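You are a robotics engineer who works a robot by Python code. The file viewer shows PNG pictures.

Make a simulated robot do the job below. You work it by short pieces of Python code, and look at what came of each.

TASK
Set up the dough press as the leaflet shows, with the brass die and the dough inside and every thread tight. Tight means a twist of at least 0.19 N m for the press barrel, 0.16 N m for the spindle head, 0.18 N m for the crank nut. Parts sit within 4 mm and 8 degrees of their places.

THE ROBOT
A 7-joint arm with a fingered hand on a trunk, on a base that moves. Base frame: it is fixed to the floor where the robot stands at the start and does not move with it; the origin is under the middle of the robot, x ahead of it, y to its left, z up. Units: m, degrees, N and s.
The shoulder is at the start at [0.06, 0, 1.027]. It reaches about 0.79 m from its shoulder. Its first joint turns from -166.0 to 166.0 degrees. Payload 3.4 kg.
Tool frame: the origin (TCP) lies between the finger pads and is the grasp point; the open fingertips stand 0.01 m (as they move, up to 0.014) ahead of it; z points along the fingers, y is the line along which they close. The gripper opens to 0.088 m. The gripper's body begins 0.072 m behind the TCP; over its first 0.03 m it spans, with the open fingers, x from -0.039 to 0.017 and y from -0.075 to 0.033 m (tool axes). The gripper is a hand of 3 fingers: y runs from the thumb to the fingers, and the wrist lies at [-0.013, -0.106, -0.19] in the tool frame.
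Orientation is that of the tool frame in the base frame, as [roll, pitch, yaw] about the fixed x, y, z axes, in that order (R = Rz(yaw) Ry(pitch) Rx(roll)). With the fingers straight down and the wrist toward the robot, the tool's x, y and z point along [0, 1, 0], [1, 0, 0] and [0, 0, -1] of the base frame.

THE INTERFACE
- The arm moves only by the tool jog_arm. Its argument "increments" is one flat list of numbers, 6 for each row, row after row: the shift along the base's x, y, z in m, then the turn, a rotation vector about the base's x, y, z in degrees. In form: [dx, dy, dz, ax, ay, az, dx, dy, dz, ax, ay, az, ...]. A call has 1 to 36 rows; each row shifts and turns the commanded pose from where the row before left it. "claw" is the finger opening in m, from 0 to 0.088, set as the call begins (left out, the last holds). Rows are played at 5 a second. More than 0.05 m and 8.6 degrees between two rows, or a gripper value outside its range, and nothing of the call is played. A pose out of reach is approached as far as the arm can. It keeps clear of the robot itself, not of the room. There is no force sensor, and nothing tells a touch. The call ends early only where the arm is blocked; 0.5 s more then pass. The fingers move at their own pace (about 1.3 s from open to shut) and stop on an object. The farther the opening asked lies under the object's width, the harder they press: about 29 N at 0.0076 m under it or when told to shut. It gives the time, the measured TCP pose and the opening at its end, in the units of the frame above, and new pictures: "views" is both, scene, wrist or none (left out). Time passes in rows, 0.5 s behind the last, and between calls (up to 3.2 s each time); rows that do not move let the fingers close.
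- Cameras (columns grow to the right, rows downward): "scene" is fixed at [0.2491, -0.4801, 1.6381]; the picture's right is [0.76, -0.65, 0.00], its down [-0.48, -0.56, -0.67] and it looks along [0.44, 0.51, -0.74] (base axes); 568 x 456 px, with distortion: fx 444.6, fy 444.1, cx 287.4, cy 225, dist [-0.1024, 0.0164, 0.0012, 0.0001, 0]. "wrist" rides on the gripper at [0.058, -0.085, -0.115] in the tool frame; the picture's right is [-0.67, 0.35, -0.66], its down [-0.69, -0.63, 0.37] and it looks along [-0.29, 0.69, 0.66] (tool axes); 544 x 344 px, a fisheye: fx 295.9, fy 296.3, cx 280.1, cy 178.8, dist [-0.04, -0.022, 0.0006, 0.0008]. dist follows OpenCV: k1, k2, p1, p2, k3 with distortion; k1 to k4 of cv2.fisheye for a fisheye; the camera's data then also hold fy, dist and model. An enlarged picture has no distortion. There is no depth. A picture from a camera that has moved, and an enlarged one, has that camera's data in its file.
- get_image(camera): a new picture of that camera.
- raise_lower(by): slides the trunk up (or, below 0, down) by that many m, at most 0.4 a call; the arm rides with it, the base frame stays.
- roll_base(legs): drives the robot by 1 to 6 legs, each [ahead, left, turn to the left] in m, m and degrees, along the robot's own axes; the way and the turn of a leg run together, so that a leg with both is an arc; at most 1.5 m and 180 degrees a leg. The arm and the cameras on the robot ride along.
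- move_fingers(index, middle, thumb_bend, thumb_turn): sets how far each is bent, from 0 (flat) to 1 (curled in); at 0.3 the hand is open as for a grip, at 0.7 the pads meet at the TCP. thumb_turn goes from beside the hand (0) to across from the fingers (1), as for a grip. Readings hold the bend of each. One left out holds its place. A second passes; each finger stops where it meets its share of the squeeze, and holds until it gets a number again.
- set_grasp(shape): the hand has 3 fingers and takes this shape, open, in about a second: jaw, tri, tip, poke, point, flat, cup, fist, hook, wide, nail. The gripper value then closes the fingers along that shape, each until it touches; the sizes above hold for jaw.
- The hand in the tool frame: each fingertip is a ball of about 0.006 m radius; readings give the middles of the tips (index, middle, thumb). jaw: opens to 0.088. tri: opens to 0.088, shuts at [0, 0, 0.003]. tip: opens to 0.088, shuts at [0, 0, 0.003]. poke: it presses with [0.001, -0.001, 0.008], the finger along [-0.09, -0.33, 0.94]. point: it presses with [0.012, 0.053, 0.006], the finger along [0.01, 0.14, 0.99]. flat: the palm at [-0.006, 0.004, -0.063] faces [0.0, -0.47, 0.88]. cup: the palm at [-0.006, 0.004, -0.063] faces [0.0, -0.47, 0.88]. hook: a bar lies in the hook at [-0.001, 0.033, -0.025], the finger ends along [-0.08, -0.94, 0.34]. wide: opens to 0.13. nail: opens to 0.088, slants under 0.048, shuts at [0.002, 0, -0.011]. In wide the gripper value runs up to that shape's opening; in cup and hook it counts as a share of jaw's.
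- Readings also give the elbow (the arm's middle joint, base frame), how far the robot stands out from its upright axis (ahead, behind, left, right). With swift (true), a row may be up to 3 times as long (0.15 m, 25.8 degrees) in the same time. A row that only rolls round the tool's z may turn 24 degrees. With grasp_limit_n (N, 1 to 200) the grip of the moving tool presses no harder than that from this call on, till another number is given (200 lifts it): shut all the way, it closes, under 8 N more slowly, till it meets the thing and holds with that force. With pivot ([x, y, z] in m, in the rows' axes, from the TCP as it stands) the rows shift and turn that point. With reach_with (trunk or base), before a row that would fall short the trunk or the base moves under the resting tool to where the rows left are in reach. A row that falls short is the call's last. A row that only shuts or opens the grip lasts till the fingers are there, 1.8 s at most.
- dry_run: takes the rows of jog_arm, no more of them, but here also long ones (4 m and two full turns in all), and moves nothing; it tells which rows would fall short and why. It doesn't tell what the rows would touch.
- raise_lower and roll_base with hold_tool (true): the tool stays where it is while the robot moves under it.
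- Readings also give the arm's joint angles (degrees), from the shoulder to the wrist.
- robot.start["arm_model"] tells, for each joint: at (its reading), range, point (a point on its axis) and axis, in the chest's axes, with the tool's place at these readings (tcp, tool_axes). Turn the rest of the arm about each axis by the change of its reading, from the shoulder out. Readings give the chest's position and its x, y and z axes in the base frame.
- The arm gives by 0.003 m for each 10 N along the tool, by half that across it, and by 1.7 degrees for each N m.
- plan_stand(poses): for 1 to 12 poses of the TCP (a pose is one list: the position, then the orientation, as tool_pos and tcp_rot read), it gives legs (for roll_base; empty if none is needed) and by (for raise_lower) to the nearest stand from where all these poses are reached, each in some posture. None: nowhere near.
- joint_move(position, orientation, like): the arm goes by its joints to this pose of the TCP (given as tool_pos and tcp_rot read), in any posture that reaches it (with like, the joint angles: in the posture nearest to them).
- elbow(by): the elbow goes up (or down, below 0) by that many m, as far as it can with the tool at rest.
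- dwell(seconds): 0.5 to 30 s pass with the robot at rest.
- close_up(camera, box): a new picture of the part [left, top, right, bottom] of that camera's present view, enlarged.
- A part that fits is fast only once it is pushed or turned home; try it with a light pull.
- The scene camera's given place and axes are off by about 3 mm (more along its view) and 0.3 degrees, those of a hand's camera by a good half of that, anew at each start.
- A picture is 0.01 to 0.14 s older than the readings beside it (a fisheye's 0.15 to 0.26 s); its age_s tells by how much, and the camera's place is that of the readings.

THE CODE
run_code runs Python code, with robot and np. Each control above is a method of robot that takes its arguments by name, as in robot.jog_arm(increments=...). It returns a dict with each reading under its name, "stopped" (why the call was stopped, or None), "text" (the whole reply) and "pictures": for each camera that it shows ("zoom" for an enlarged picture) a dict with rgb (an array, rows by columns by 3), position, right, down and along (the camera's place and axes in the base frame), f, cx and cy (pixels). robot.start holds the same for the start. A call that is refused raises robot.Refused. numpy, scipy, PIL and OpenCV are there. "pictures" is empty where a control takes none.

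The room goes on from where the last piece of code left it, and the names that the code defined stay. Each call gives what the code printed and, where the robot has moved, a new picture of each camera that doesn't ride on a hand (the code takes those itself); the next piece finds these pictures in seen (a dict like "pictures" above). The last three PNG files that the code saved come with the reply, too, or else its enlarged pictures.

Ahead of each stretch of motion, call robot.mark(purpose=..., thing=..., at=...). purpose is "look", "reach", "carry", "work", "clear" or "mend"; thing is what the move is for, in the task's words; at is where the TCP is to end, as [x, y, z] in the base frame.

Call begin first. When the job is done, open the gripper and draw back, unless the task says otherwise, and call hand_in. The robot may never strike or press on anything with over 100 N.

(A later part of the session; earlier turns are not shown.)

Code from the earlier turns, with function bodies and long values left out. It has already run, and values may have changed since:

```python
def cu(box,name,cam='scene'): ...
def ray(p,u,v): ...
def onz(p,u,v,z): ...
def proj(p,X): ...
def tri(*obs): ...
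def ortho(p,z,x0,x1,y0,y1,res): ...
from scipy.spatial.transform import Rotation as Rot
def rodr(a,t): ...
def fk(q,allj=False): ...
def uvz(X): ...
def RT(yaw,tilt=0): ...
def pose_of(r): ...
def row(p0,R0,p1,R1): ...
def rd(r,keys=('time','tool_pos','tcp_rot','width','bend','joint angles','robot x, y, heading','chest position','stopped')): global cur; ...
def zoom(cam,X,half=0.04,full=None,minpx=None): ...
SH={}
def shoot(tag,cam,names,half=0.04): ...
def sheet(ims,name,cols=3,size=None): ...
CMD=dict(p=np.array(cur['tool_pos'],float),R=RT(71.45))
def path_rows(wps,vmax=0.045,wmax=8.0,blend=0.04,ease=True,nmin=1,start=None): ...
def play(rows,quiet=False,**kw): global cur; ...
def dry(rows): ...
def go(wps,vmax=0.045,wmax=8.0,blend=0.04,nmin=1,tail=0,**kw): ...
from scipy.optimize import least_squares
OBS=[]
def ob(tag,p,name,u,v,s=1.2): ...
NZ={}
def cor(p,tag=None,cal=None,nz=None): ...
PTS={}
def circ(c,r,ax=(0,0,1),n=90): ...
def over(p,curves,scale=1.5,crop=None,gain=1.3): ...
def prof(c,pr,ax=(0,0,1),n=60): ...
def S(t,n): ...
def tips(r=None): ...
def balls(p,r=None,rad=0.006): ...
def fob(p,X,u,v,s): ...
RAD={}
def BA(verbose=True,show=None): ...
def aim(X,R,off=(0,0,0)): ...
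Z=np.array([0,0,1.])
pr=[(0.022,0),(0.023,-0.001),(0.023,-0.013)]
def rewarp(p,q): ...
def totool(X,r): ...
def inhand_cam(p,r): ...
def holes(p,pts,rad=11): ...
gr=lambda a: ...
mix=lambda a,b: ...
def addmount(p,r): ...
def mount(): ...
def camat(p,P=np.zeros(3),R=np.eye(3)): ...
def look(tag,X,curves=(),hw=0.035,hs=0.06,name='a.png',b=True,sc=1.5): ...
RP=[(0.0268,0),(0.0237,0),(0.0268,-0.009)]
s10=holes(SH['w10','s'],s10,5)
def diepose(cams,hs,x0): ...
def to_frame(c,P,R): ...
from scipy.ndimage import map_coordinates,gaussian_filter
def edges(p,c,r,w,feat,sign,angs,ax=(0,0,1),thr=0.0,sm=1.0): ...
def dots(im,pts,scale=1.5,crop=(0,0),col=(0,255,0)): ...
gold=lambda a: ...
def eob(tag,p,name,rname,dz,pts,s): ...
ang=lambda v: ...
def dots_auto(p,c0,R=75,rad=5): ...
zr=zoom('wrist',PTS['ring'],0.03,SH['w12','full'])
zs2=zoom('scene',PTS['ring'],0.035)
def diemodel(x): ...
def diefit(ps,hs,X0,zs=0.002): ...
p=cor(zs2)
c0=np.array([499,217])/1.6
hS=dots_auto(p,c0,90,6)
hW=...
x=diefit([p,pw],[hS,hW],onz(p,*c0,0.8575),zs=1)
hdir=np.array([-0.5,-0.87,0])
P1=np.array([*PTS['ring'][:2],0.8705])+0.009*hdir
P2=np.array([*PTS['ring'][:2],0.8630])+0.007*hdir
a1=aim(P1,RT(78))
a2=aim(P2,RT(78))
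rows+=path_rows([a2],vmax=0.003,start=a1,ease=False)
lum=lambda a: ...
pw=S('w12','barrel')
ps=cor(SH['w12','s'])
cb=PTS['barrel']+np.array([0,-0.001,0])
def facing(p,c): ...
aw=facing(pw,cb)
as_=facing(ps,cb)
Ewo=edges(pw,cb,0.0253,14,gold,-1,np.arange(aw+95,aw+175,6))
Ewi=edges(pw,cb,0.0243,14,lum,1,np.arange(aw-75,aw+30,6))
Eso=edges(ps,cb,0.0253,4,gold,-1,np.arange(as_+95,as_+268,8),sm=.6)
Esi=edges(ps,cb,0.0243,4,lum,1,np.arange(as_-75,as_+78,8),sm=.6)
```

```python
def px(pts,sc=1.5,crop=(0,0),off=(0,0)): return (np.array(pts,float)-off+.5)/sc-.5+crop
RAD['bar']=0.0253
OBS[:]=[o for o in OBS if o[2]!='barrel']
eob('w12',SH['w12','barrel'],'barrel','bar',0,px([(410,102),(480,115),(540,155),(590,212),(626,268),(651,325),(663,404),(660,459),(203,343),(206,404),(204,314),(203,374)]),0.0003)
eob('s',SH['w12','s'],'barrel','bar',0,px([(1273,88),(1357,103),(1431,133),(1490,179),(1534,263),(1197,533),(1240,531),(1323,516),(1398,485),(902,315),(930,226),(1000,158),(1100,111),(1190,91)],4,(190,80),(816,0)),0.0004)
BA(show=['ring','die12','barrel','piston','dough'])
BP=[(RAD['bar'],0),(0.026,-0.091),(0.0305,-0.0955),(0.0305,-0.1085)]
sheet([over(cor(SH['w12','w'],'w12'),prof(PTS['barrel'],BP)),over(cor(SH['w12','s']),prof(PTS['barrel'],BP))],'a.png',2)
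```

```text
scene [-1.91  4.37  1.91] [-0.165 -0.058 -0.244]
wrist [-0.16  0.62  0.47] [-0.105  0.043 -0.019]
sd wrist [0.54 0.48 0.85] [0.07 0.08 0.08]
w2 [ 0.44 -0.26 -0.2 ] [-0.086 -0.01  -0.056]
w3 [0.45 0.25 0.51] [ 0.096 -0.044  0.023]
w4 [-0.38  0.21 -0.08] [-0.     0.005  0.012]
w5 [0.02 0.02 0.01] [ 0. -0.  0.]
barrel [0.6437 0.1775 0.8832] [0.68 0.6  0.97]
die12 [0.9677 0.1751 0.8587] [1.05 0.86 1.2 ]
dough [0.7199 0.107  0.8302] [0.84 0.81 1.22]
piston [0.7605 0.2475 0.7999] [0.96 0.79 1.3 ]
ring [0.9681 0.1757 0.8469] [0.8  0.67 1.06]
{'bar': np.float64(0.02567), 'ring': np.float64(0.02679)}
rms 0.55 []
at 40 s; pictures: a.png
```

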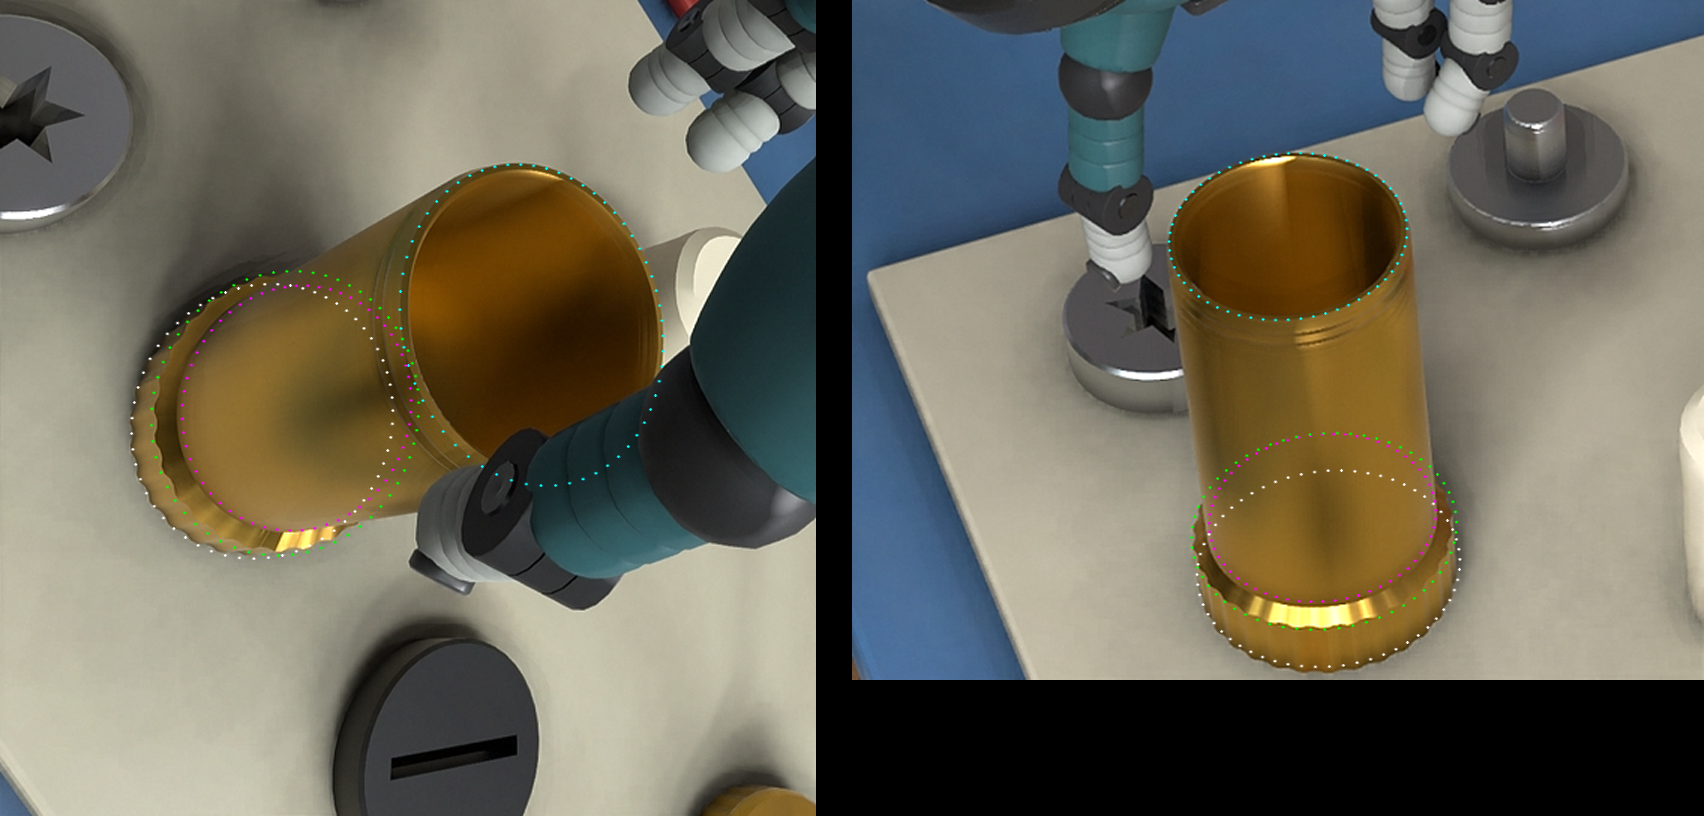

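```python
BIAS=np.array([0.0013,0.0005,0.001])
g=aim(PTS['barrel']-0.018*Z,RT(95),(-0.001,0,0.0033))
wps=[(CMD['p']+np.array([-0.004,0,0.045]),RT(80)),(np.array([0.76,0.178,0.925]),RT(90)),(g[0]+0.05*Z,g[1]),(g[0]+0.022*Z,g[1])]
rows=path_rows(wps,vmax=0.04,blend=0.025)+path_rows([g],vmax=0.01,start=wps[-1],ease=False);dry(rows)
robot.mark(purpose='reach',thing='press barrel',at=[float(x) for x in g[0]])
play(rows,claw=0.068)
look('w14',PTS['barrel']-0.01*Z,prof(PTS['barrel'],BP[:1]),hw=0.045,hs=0.06)
zs2=zoom('scene',PTS['ring'],0.035);p=cor(zs2);c0=proj(p,PTS['ring']+0.0095*Z)[0]
x=diefit([p],[dots_auto(p,c0,92,6)],PTS['ring']+0.0095*Z,zs=0.0003);print(x[:3]-PTS['ring'])
sheet([over(p,prof(PTS['ring'],RP[:1]),1.2)],'b.png')
```

```text
15 every row is in reach
{'time': 43.2, 'tool_pos': [0.6443, 0.1774, 0.8686], 'tcp_rot': [-179.9, -0.1, 95.1], 'width': 0.0697, 'bend': [0.39, 0.39, 0.38, 0.99], 'fingertips': [[0.0048, 0.0398, 0.0039], [-0.0086, 0.0396, 0.0028], [-0.0005, -0.0405, 0.0027]], 'joint angles': [42.9, 22.1, 11.3, 140.9, 99.2, 26.4, -152.0], 'stopped': None}
   meas-cmd mm [ 2.  -0.6  1.1] deg [0.09 0.11 0.1 ] w 0.0697 t 43.2
   cam-cmd mm [ 2.3 -1.7  2.3] [-0.04  0.01  0.04]
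[19] centre [0.9681 0.1757 0.8564] spin 63.2 normal tilt xy deg [0.27 0.04] rms 0.07
[-4.19752618e-05  3.44791631e-05  9.47564034e-03]
at 43 s; pictures: scene, a.png, b.png
```

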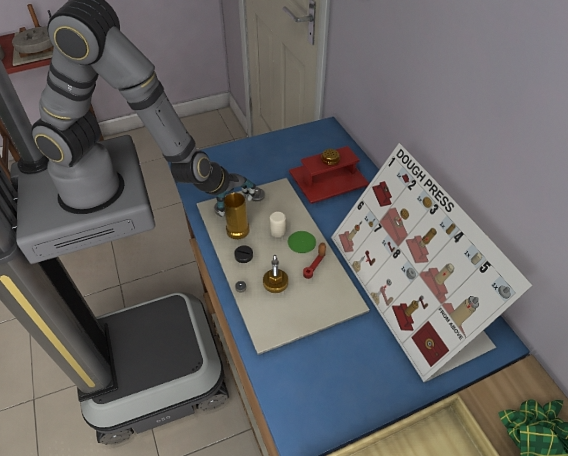

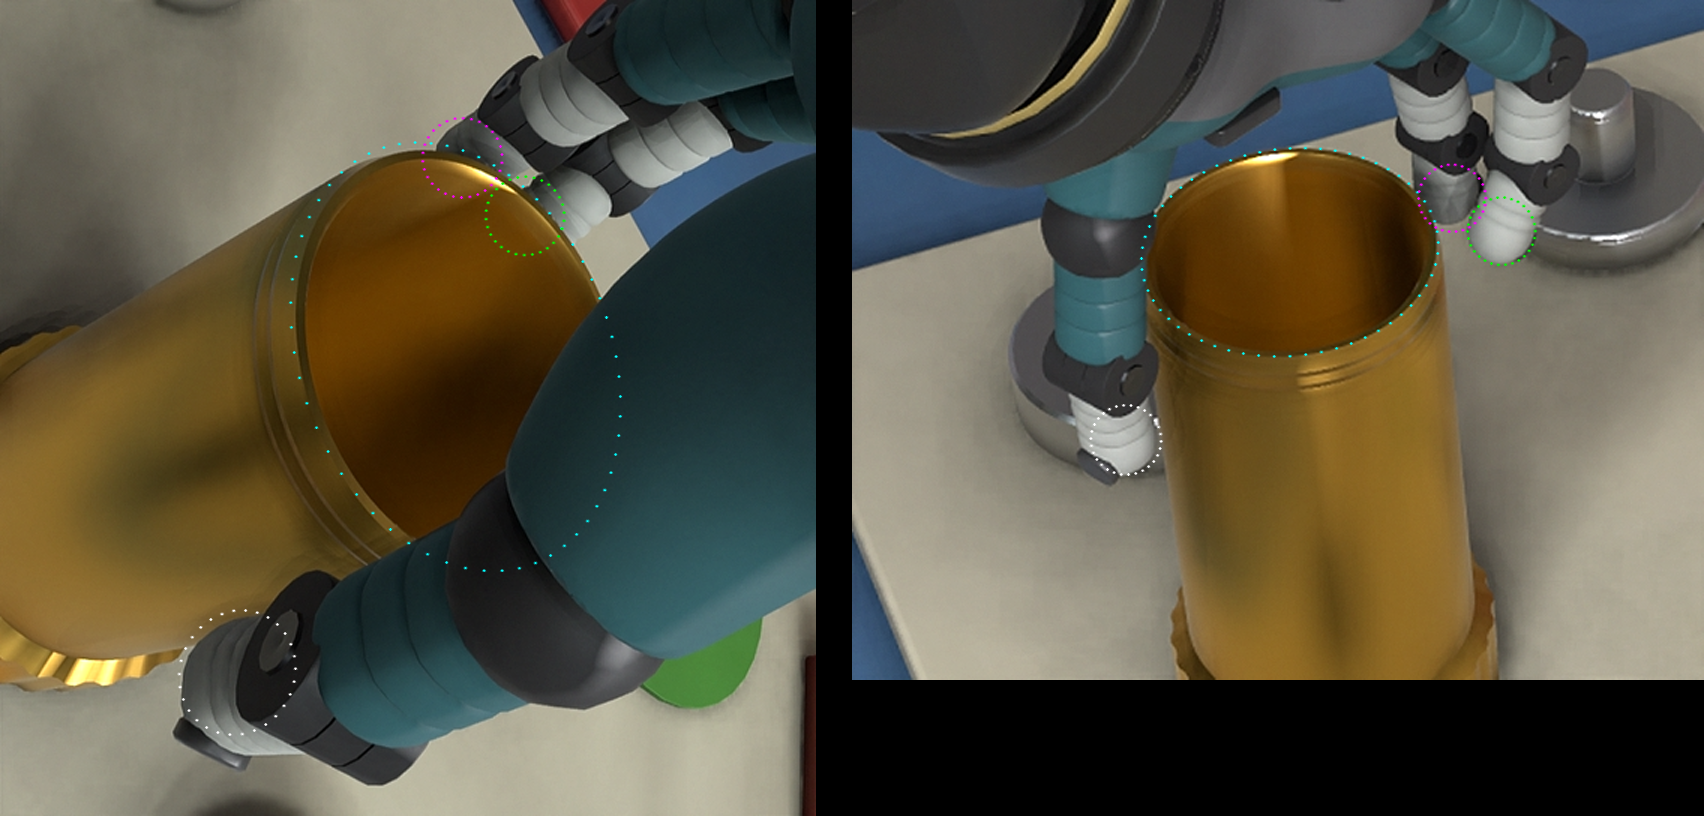

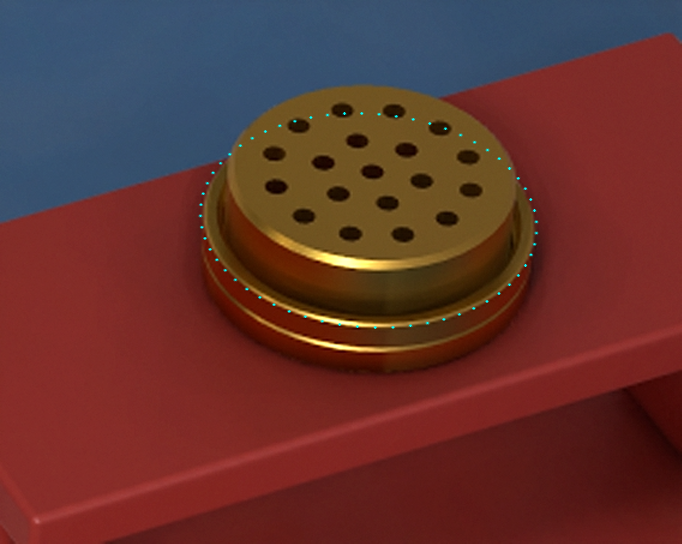

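```python
play([[0]*6],claw=0.040,grasp_limit_n=25)
look('w15',PTS['barrel']-0.03*Z,prof(PTS['barrel'],BP),hw=0.065,hs=0.08)
```

```text
{'time': 44.7, 'tool_pos': [0.6442, 0.1778, 0.8681], 'tcp_rot': [-179.9, -0.1, 95.1], 'width': 0.0412, 'bend': [0.49, 0.5, 0.55, 1.0], 'fingertips': [[0.0048, 0.0286, 0.0029], [-0.0098, 0.0275, 0.003], [0.0009, -0.0299, 0.0038]], 'joint angles': [42.9, 22.2, 11.3, 140.9, 99.4, 26.4, -152.2], 'stopped': None}
   meas-cmd mm [ 1.9 -0.2  0.6] deg [0.09 0.11 0.1 ] w 0.0412 t 44.7
   cam-cmd mm [ 2.3 -1.4  1.9] [-0.    0.03  0.02]
at 45 s; pictures: scene, a.png
```

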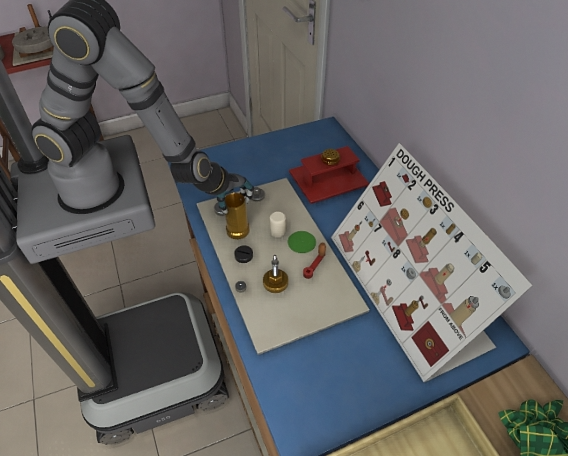

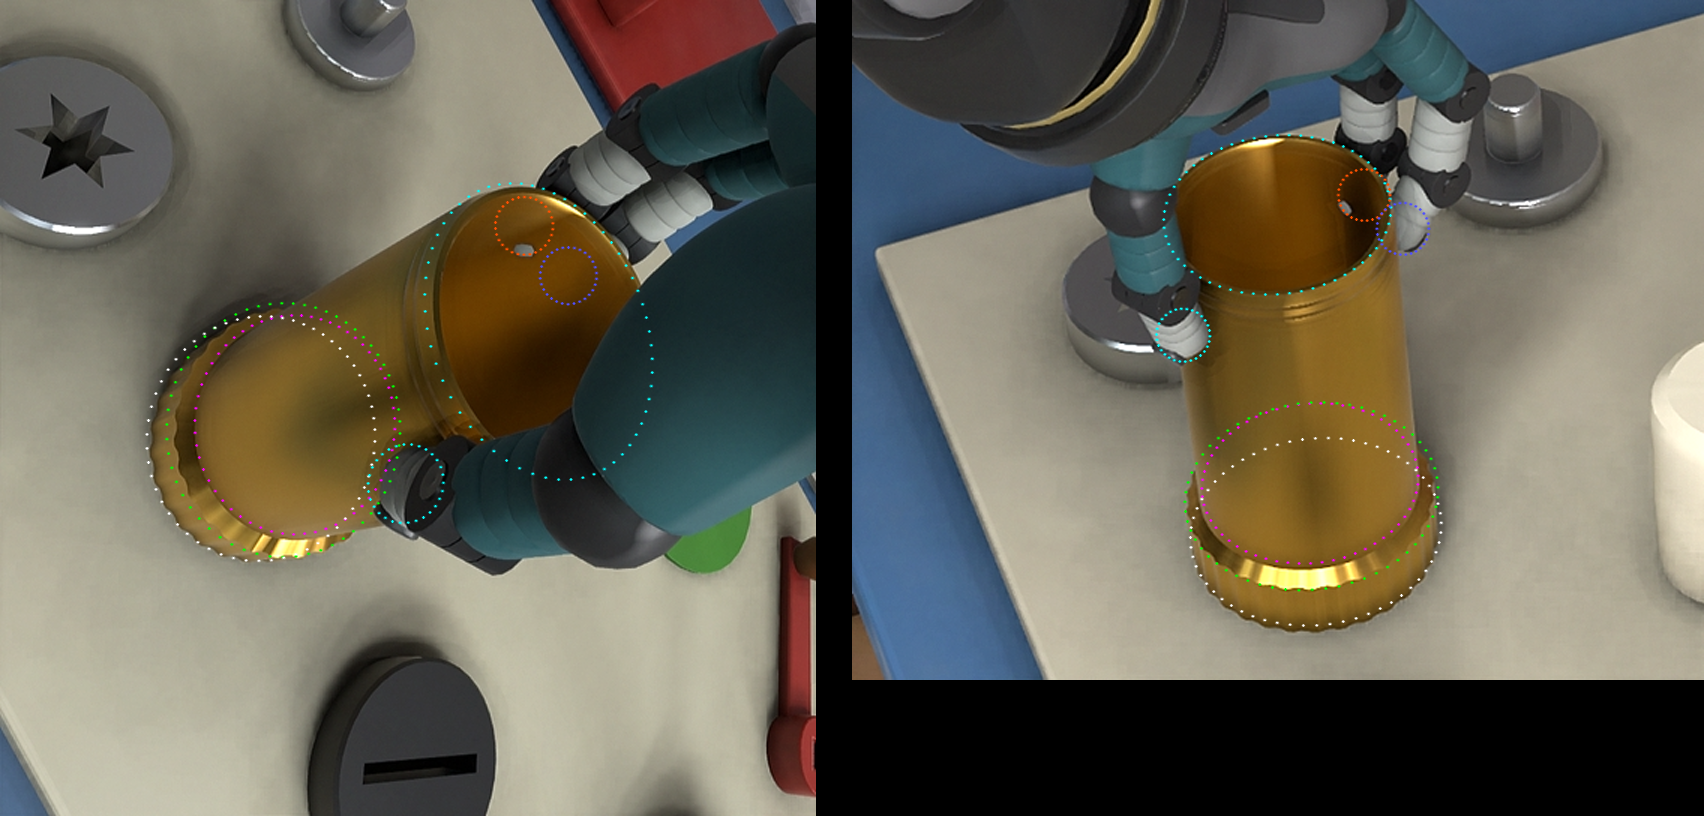

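```python
robot.mark(purpose='carry',thing='press barrel',at=[0.968,0.176,0.94])
go([(CMD['p']+0.03*Z,CMD['R'])],vmax=0.014)
look('w16',PTS['barrel'],prof(PTS['barrel']+0.03*Z,BP),hw=0.065,hs=0.08)
```

```text
{'time': 46.1, 'tool_pos': [0.645, 0.1782, 0.8987], 'tcp_rot': [-179.8, -0.1, 95.1], 'width': 0.043, 'bend': [0.5, 0.5, 0.51, 1.0], 'fingertips': [[0.0053, 0.0276, 0.0047], [-0.0081, 0.0271, 0.0032], [-0.0004, -0.0307, 0.0029]], 'joint angles': [42.5, 14.5, 11.3, 142.2, 88.0, 27.0, -138.1], 'stopped': None}
   meas-cmd mm [2.7 0.2 1.2] deg [0.08 0.21 0.1 ] w 0.043 t 46.1
   cam-cmd mm [ 2.8 -0.2  2.3] [-0.01  0.09  0.06]
at 46 s; pictures: scene, a.png
```

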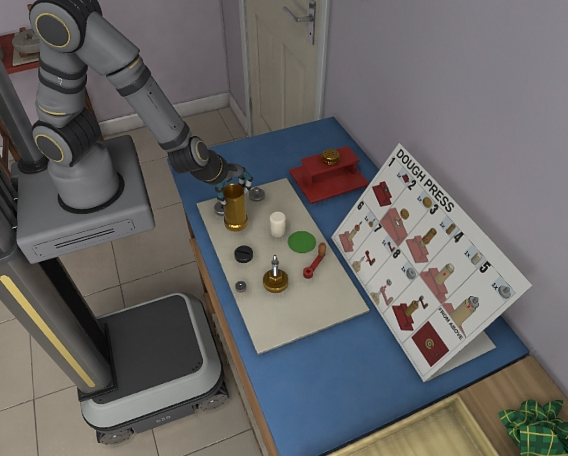

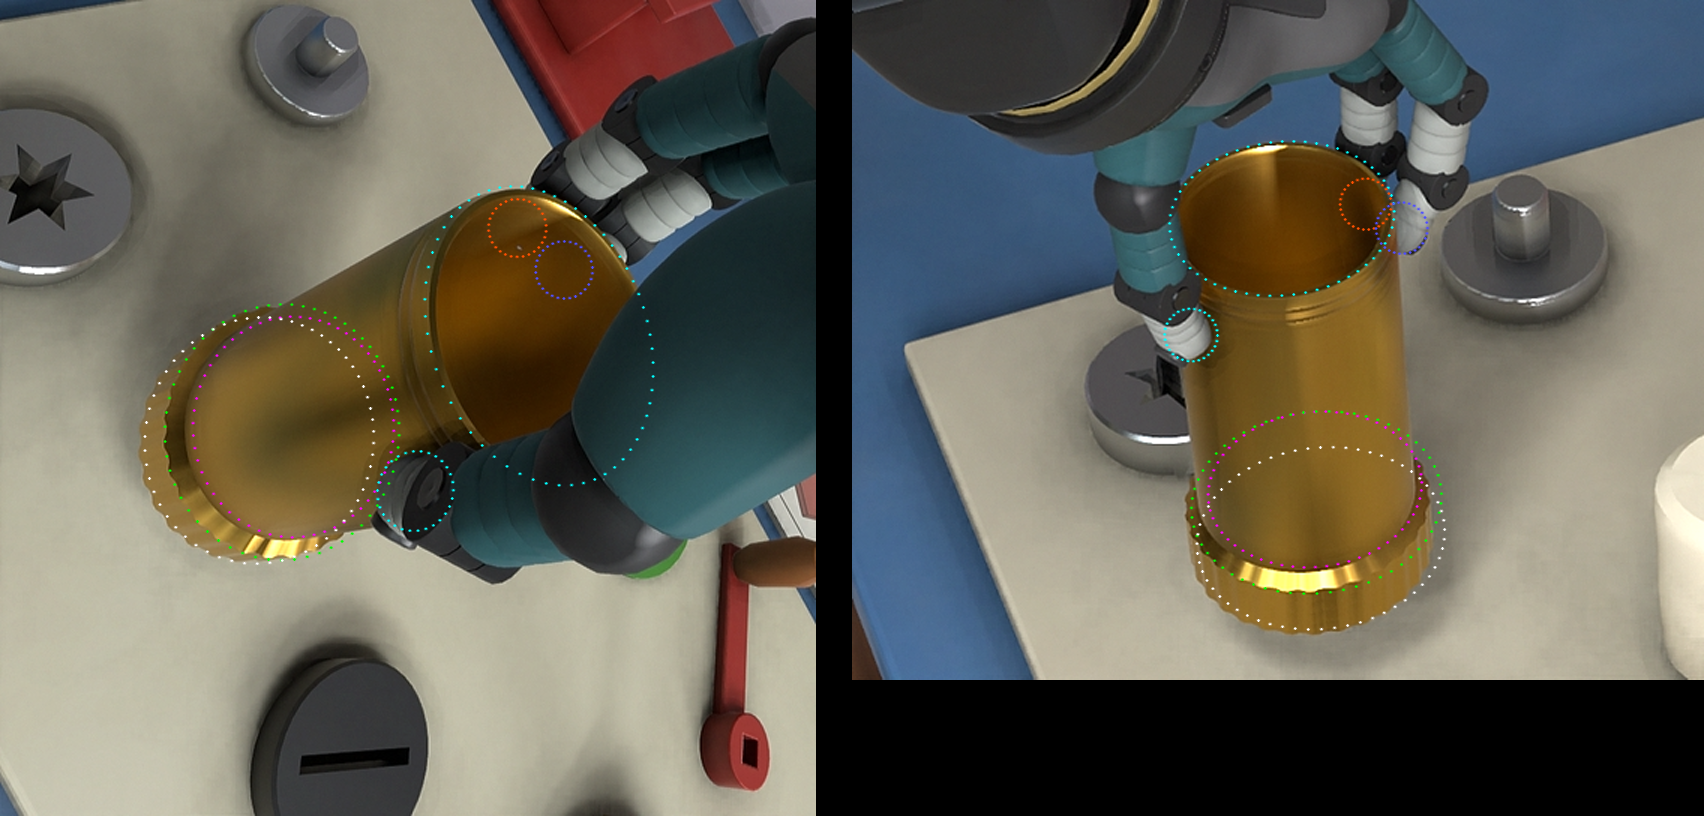

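```python
BIAS=np.array([0.001,0,0.0005]);HB=0.110
OFFB=np.array([-0.0005,-0.003,-0.0147+HB])  # barrel's bottom centre in the tool frame, first guess
g=aim(PTS['ring']+0.019*Z,RT(112),OFFB)
wps=[(np.array([0.68,0.18,0.955]),RT(95)),(np.array([0.86,0.18,0.995]),RT(104)),(g[0]+0.02*Z,g[1]),g]
rows=path_rows(wps,vmax=0.032,blend=0.04)
test=rows+[[0,0,-0.02,0,0,0]]+[[0,0,0,0,0,-10]]*10;dry(test)
robot.mark(purpose='carry',thing='press barrel',at=[float(x) for x in g[0]-0.023*Z])
play(rows)
top=PTS['ring']+(0.019+HB)*Z
look('w17',PTS['ring']+0.065*Z,prof(top,BP)+prof(PTS['ring'],RP[:1]),hw=0.075,hs=0.095,b=False)
```

```text
25 every row is in reach
{'time': 50.6, 'tool_pos': [0.9717, 0.1759, 0.9619], 'tcp_rot': [179.9, 0.0, 112.0], 'width': 0.0439, 'bend': [0.5, 0.5, 0.51, 1.0], 'fingertips': [[0.0045, 0.0279, 0.0036], [-0.01, 0.0283, 0.0028], [-0.0006, -0.0314, 0.0023]], 'joint angles': [8.4, 59.8, 6.0, 48.8, 28.9, 48.5, -62.1], 'stopped': None}
   meas-cmd mm [ 2.  -1.3  1.2] deg [ 0.04 -0.09 -0.  ] w 0.0439 t 50.6
   cam-cmd mm [ 1.7 -1.4  1.2] [ 0.09 -0.05 -0.01]
at 51 s; pictures: scene, a.png
```

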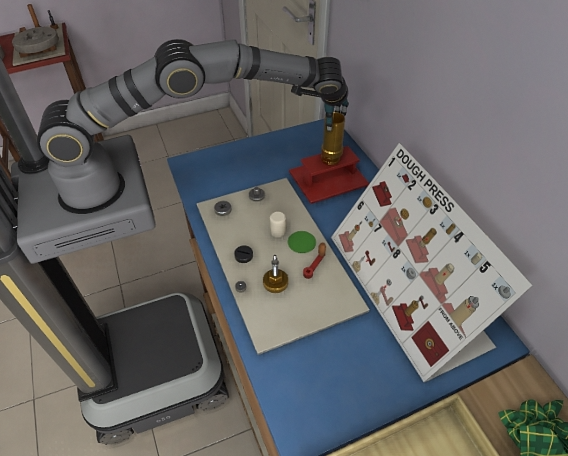

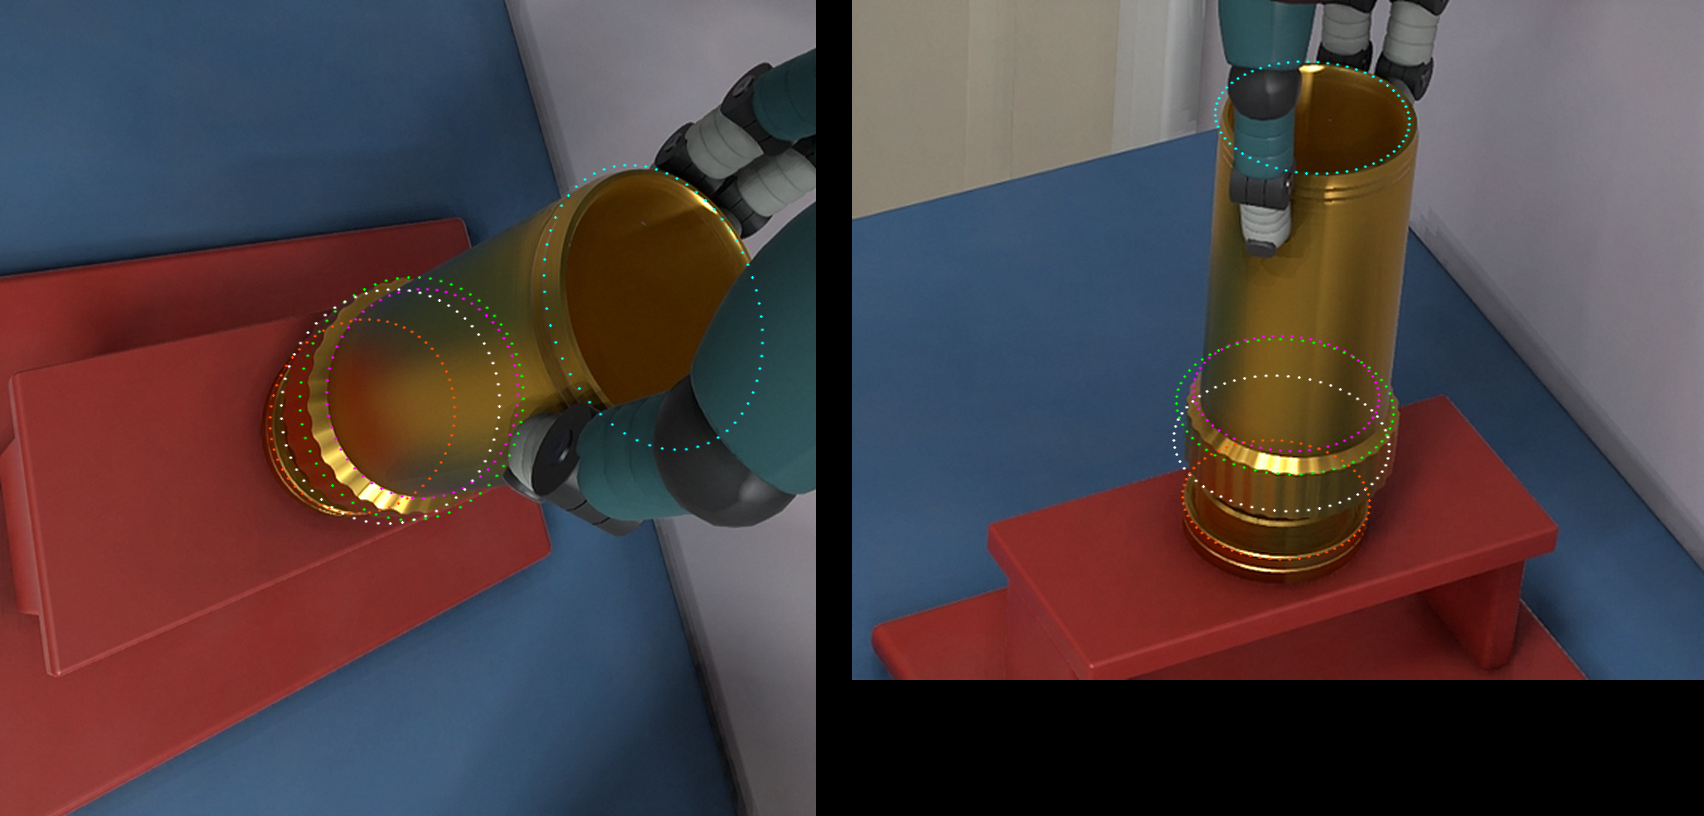

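```python
def axis_of(x): a=np.array([x[3],x[4],1.]);return a/np.linalg.norm(a)
def silpts(p,x,r,dzs,side):
    a=axis_of(x);out=[]
    for dz in dzs:
        c=x[:3]+a*dz;v=p['position']-c;v-=a*(v@a);d=np.linalg.norm(v);v/=d;w=np.cross(a,v);k=r/d
        out.append(c+r*(k*v+side*np.sqrt(1-k*k)*w))
    return np.array(out)
def siledges(p,x,r,dzs,side,w,sm=0.8):
    F=np.dstack([gaussian_filter(p['rgb'][...,k].astype(float),sm) for k in range(3)])
    Q=proj(p,silpts(p,x,r,dzs,side));t=Q[-1]-Q[0];n=np.array([t[1],-t[0]]);n/=np.linalg.norm(n);out=[]
    for q in Q:
        s=np.arange(-w,w+.01,.25);P=q+s[:,None]*n
        if P.min()<2 or P[:,0].max()>F.shape[1]-3 or P[:,1].max()>F.shape[0]-3: continue
        d=np.linalg.norm([np.gradient(map_coordinates(F[...,k],[P[:,1],P[:,0]],order=3,prefilter=False)) for k in range(3)],axis=0);i=d.argmax()
        if 0<i<len(s)-1: out.append(P[i])
    return np.array(out).reshape(-1,2)
def rays(p,pts):
    d=np.outer((pts[:,0]-p['cx'])/p['f'],p['right'])+np.outer((pts[:,1]-p['cy'])/p['f'],p['down'])+p['along'];return d/np.linalg.norm(d,axis=1)[:,None]
def revres(x,F):
    a=axis_of(x);o=[]
    for p,kind,r,dz,pts in F:
        d=rays(p,pts);O=p['position']
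        if kind=='sil': n=np.cross(d,a);n/=np.linalg.norm(n,axis=1)[:,None];o.append(np.abs(n@(O-x[:3]))-r)
        elif kind=='pt': c=x[:3]+a*dz;o.append(np.cross(d[0],c-O))
        else:
            c=x[:3]+a*dz;X=O+d*(((c-O)@a)/(d@a))[:,None];e=X-c;rho=np.linalg.norm(e,axis=1);e/=rho[:,None]
            t=np.cross(a,e);m=np.cross(t,d);m/=np.linalg.norm(m,axis=1)[:,None];o.append((rho-r)*np.abs((m*e).sum(1)))
    return o
def fitrev(F,x0,prior=None,name=''):
    f=lambda x:np.concatenate([*revres(x,F)]+([prior(x)*0.0002] if prior else []))/0.0002
    s=least_squares(f,x0,x_scale=[1e-3]*3+[.01]*2,loss='soft_l1');x=s.x;sd=np.sqrt(np.diag(np.linalg.pinv(s.jac.T@s.jac)))
    print(name,'at',x[:3].round(4),'tilt deg',np.degrees(x[3:]).round(2),'sd',(sd[:3]*1e3).round(2),np.degrees(sd[3:]).round(2),'res mm',[round(float(np.median(e))*1e3,2) for e in revres(x,F)]);return x
def show(p,F,x,prf,sc=1.5):
    im=over(p,prof(x[:3],prf,axis_of(x)),sc)
    for q,kind,r,dz,pts in F:
        if q['rgb'] is p['rgb']: dots(im,pts,sc,col=(255,255,0))
    return im
def barrel_views(tag,top):
    full=SH[tag,'full']
    V=dict(wt=zoom('wrist',top-0.01*Z,0.035,full),wb=zoom('wrist',top-0.105*Z,0.045,full),st=zoom('scene',top-0.025*Z,0.045),sb=zoom('scene',top-0.10*Z,0.045))
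    for k in V: SH[tag,k]=V[k]
    return {k:cor(v,tag) for k,v in V.items()}
V=barrel_views('w17',top)
x=np.r_[top+np.array([0.0015,-0.0015,0]),0,0]
sheet([over(V[k],prof(x[:3],BP)+prof(PTS['ring'],RP)) for k in V],'a.png',2)
```

```text
at 51 s; pictures: a.png
```

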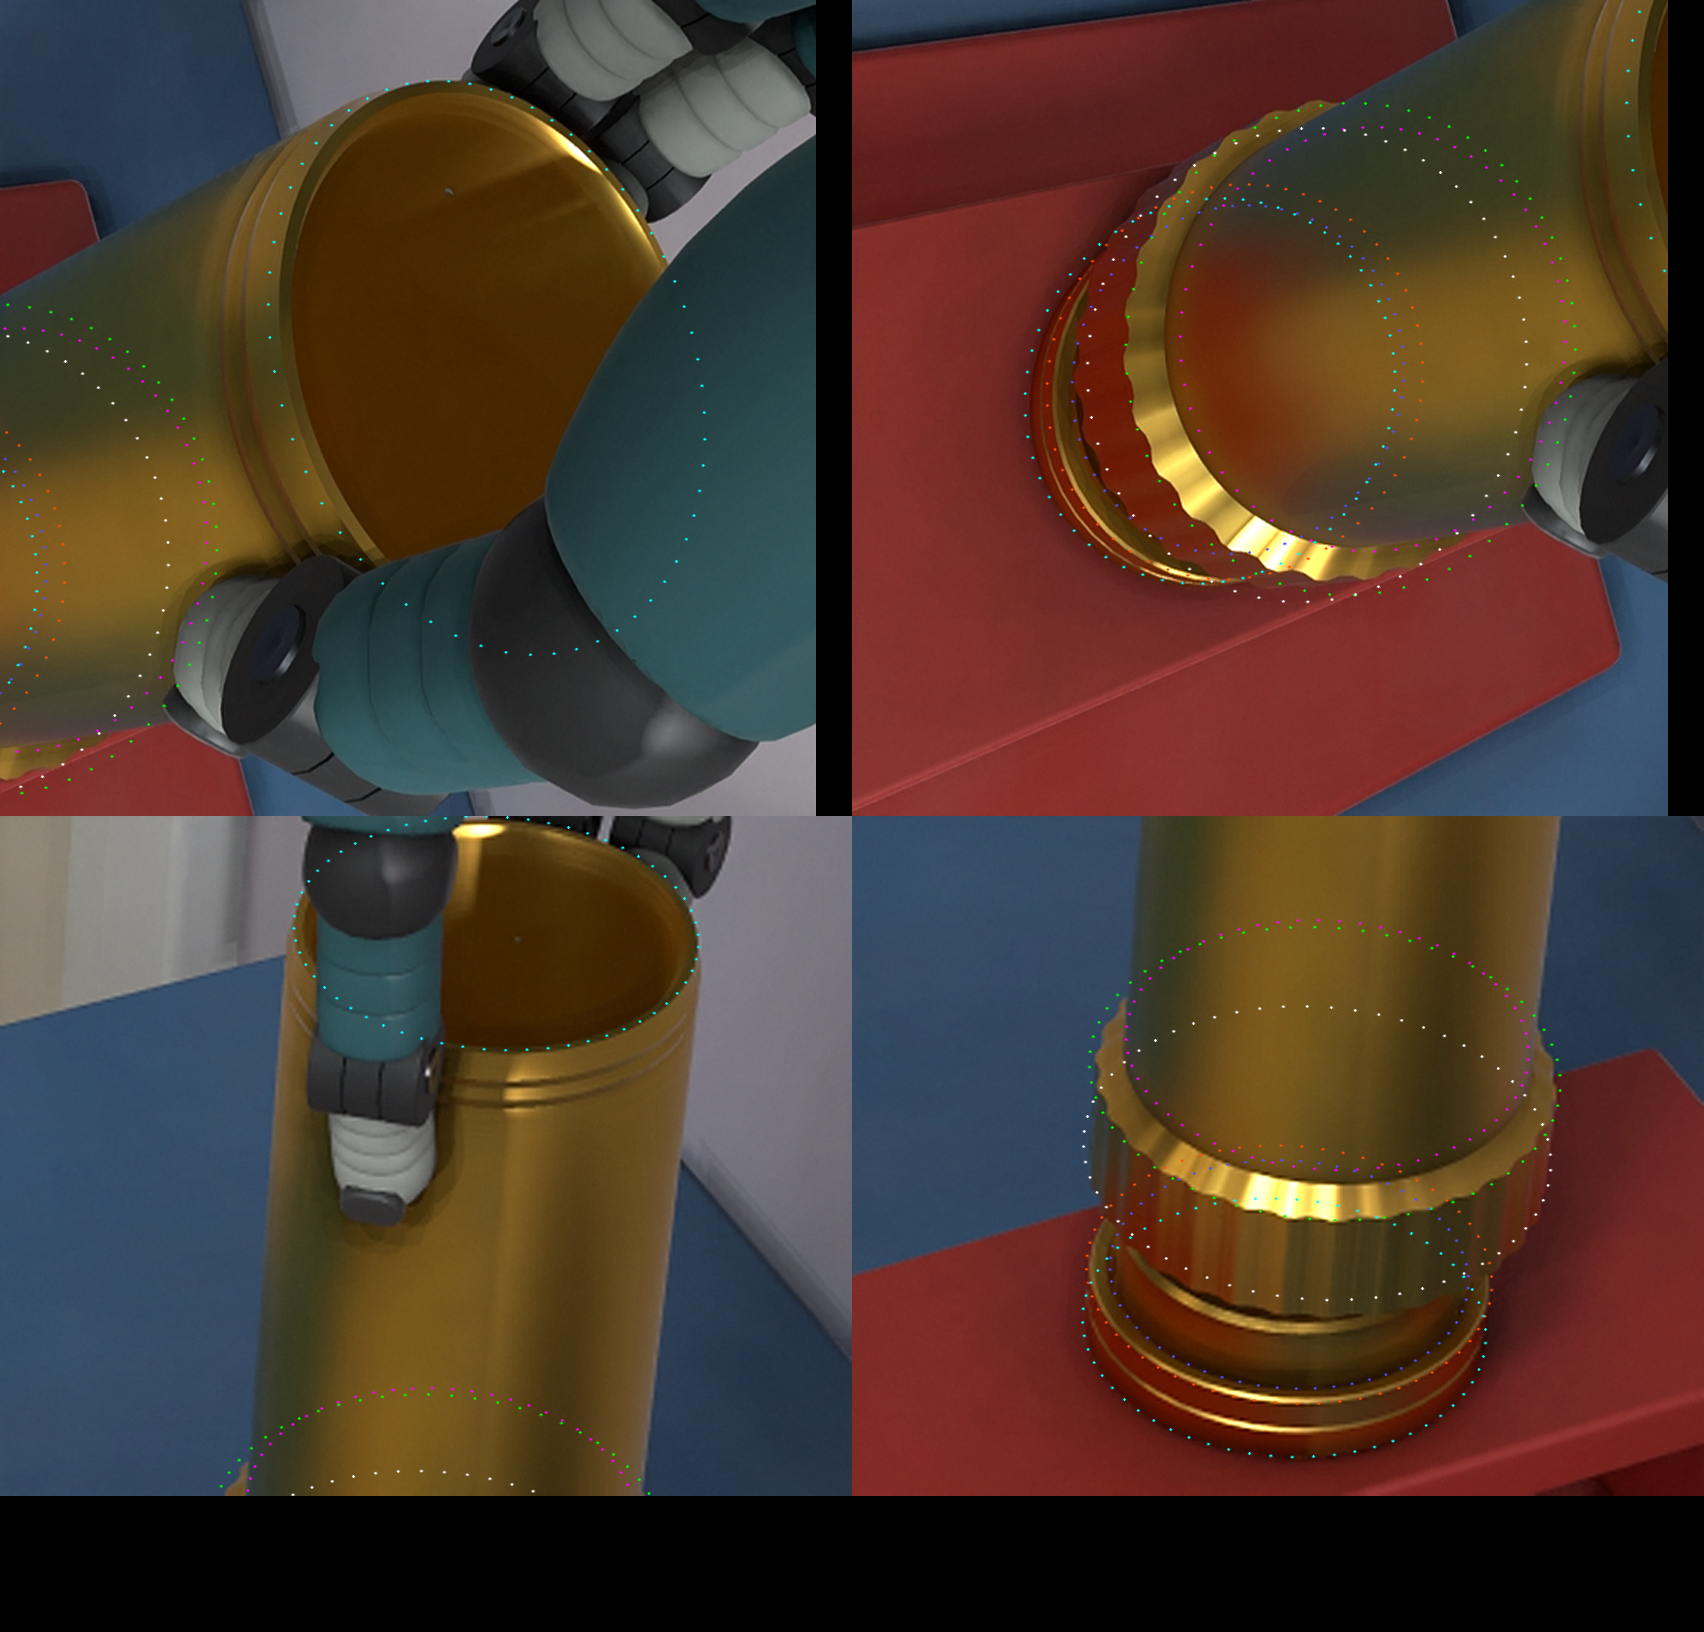

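```python
for n,(u,v) in dict(NR=(111,385),NL=(14,253),FL=(443,132),FR=(549,255)).items(): ob('s',SH['s','ring'],n,u,v,1.5)
for n,q in dict(NL=(1007,576),NR=(1221,752),FL=(1335,241)).items(): ob('w10',SH['w10','plate'],n,*px([q],1.5,off=(816,0))[0],2)
for n,q in dict(NR=(1164,832),FR=(1608,601),FL=(1371,210)).items(): ob('w12',SH['w12','ring'],n,*px([q],1.6,off=(909,0))[0],2)
for n,q in dict(NL=(14,378),NR=(60,671)).items(): ob('w17',SH['w17','w'],n,*px([q])[0],1.5)
for n,(u,v) in dict(NL=(10,331),NR=(210,524),FL=(334,167),FR=(495,337)).items(): ob('w2',SH['w2','ring'],n,u,v,2)
eob('w17',SH['w17','wb'],'ring','ring',-0.0005,px([(1052,370),(1056,420),(1070,470),(1097,520),(1132,555),(1175,577),(1061,315)],off=(852,0)),0.0003)
BA(show=['ring','NR','NL','FL','FR']);print(NZ['w17'])
V={k:cor(SH['w17',k],'w17') for k in V}
RW=0.0265;DJ=-0.092
def barrel_sil(V,x,w=(10,6)):
    F=[]
    for k,side,dzs in (('wt',-1,np.arange(-0.012,-0.08,-0.004)),('wt',1,np.arange(-0.012,-0.08,-0.004)),('wb',1,np.arange(-0.03,-0.088,-0.004)),('wb',-1,np.arange(-0.03,-0.088,-0.004)),('st',1,np.arange(-0.012,-0.07,-0.004)),('st',-1,np.arange(-0.012,-0.07,-0.004)),('sb',1,np.arange(-0.05,-0.085,-0.003)),('sb',-1,np.arange(-0.05,-0.085,-0.003))):
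        p=V[k]
        if k[0]=='w':
            q=proj(p,silpts(p,x,RW,[-0.05],1))[0],proj(p,silpts(p,x,RW,[-0.05],-1))[0];lower=1 if q[0][1]>q[1][1] else -1
            if side==lower: dzs=np.arange(-0.066,-0.088,-0.003)
        e=siledges(p,x,RW,dzs,side,w[0] if k[0]=='w' else w[1])
        if len(e): F.append((p,'sil',RW,0,e))
    return F
Fm=[(V['wt'],'circ',0.0257,0,px([(279,320),(282,260),(285,380),(298,440),(321,500),(440,80),(500,92),(664,255)])),
    (V['st'],'circ',0.0257,0,px([(698,945),(510,1050),(600,1038),(294,930),(660,862)],off=(0,816))),
    (V['wb'],'circ',RW,DJ,px([(1165,330),(1172,400),(1200,470),(1250,520),(1310,545),(1187,228),(1230,167)],off=(852,0))),
    (V['sb'],'circ',RW,DJ,px([(1330,1183),(1230,1167),(1430,1170),(1150,1112),(1510,1120)],off=(852,816)))]
for it in range(2):
    F=barrel_sil(V,x)+Fm;x=fitrev(F,x)
xb=x.copy();bot=x[:3]-HB*axis_of(x);print('bottom-ring',(bot-PTS['ring']).round(4),'top-ring',(x[:3]-PTS['ring']).round(4))
BP=[(0.0257,0),(RW,DJ),(0.030,-0.0955),(0.030,-0.1095)]
sheet([show(V[k],F,x,BP) for k in V],'a.png',2)
```

```text
scene [-2.45  4.75  1.68] [-0.14  -0.023 -0.283]
wrist [-0.18  0.6   0.77] [-0.089  0.041 -0.009]
sd wrist [0.54 0.45 0.79] [0.07 0.07 0.07]
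w2 [ 0.45 -0.31 -0.24] [-0.099  0.005 -0.063]
w3 [0.45 0.3  0.63] [ 0.098 -0.044  0.023]
w4 [-0.33  0.29 -0.07] [0.001 0.004 0.014]
w5 [ 0.03 -0.01  0.03] [-0.  0.  0.]
FL [1.0495 0.1857 0.8368] [1.1  0.72 1.19]
FR [1.0307 0.1222 0.8367] [1.03 0.72 1.15]
NL [0.9053 0.2282 0.8374] [0.7  0.62 1.12]
NR [0.8875 0.1652 0.8365] [0.64 0.58 0.96]
ring [0.9683 0.1755 0.8473] [0.67 0.56 1.  ]
{'bar': np.float64(0.02568), 'ring': np.float64(0.02673)}
rms 0.57 [('s', 'knob', array([-0.7,  2.7]))]
[-9.21692859e-05  2.97791449e-04 -2.49139739e-04  4.56917020e-04
 -3.66704825e-05 -4.47606548e-04]
 at [0.9711 0.1752 0.9745] tilt deg [0.4  0.22] sd [0.17 0.16 0.16] [0.16 0.15] res mm [-0.14, 0.19, 0.19, 0.46, -0.02, -0.05, 0.04, -0.29, -0.43, -0.15, 1.01, 0.02]
 at [0.971  0.1751 0.9744] tilt deg [0.23 0.04] sd [0.17 0.17 0.16] [0.16 0.16] res mm [-0.16, -0.07, -0.07, 0.44, 0.03, -0.03, 0.04, -0.23, -0.42, -0.17, 1.17, 0.06]
bottom-ring [ 0.0023 -0.0005  0.0171] top-ring [ 0.0027 -0.0004  0.1271]
at 51 s; pictures: a.png
```

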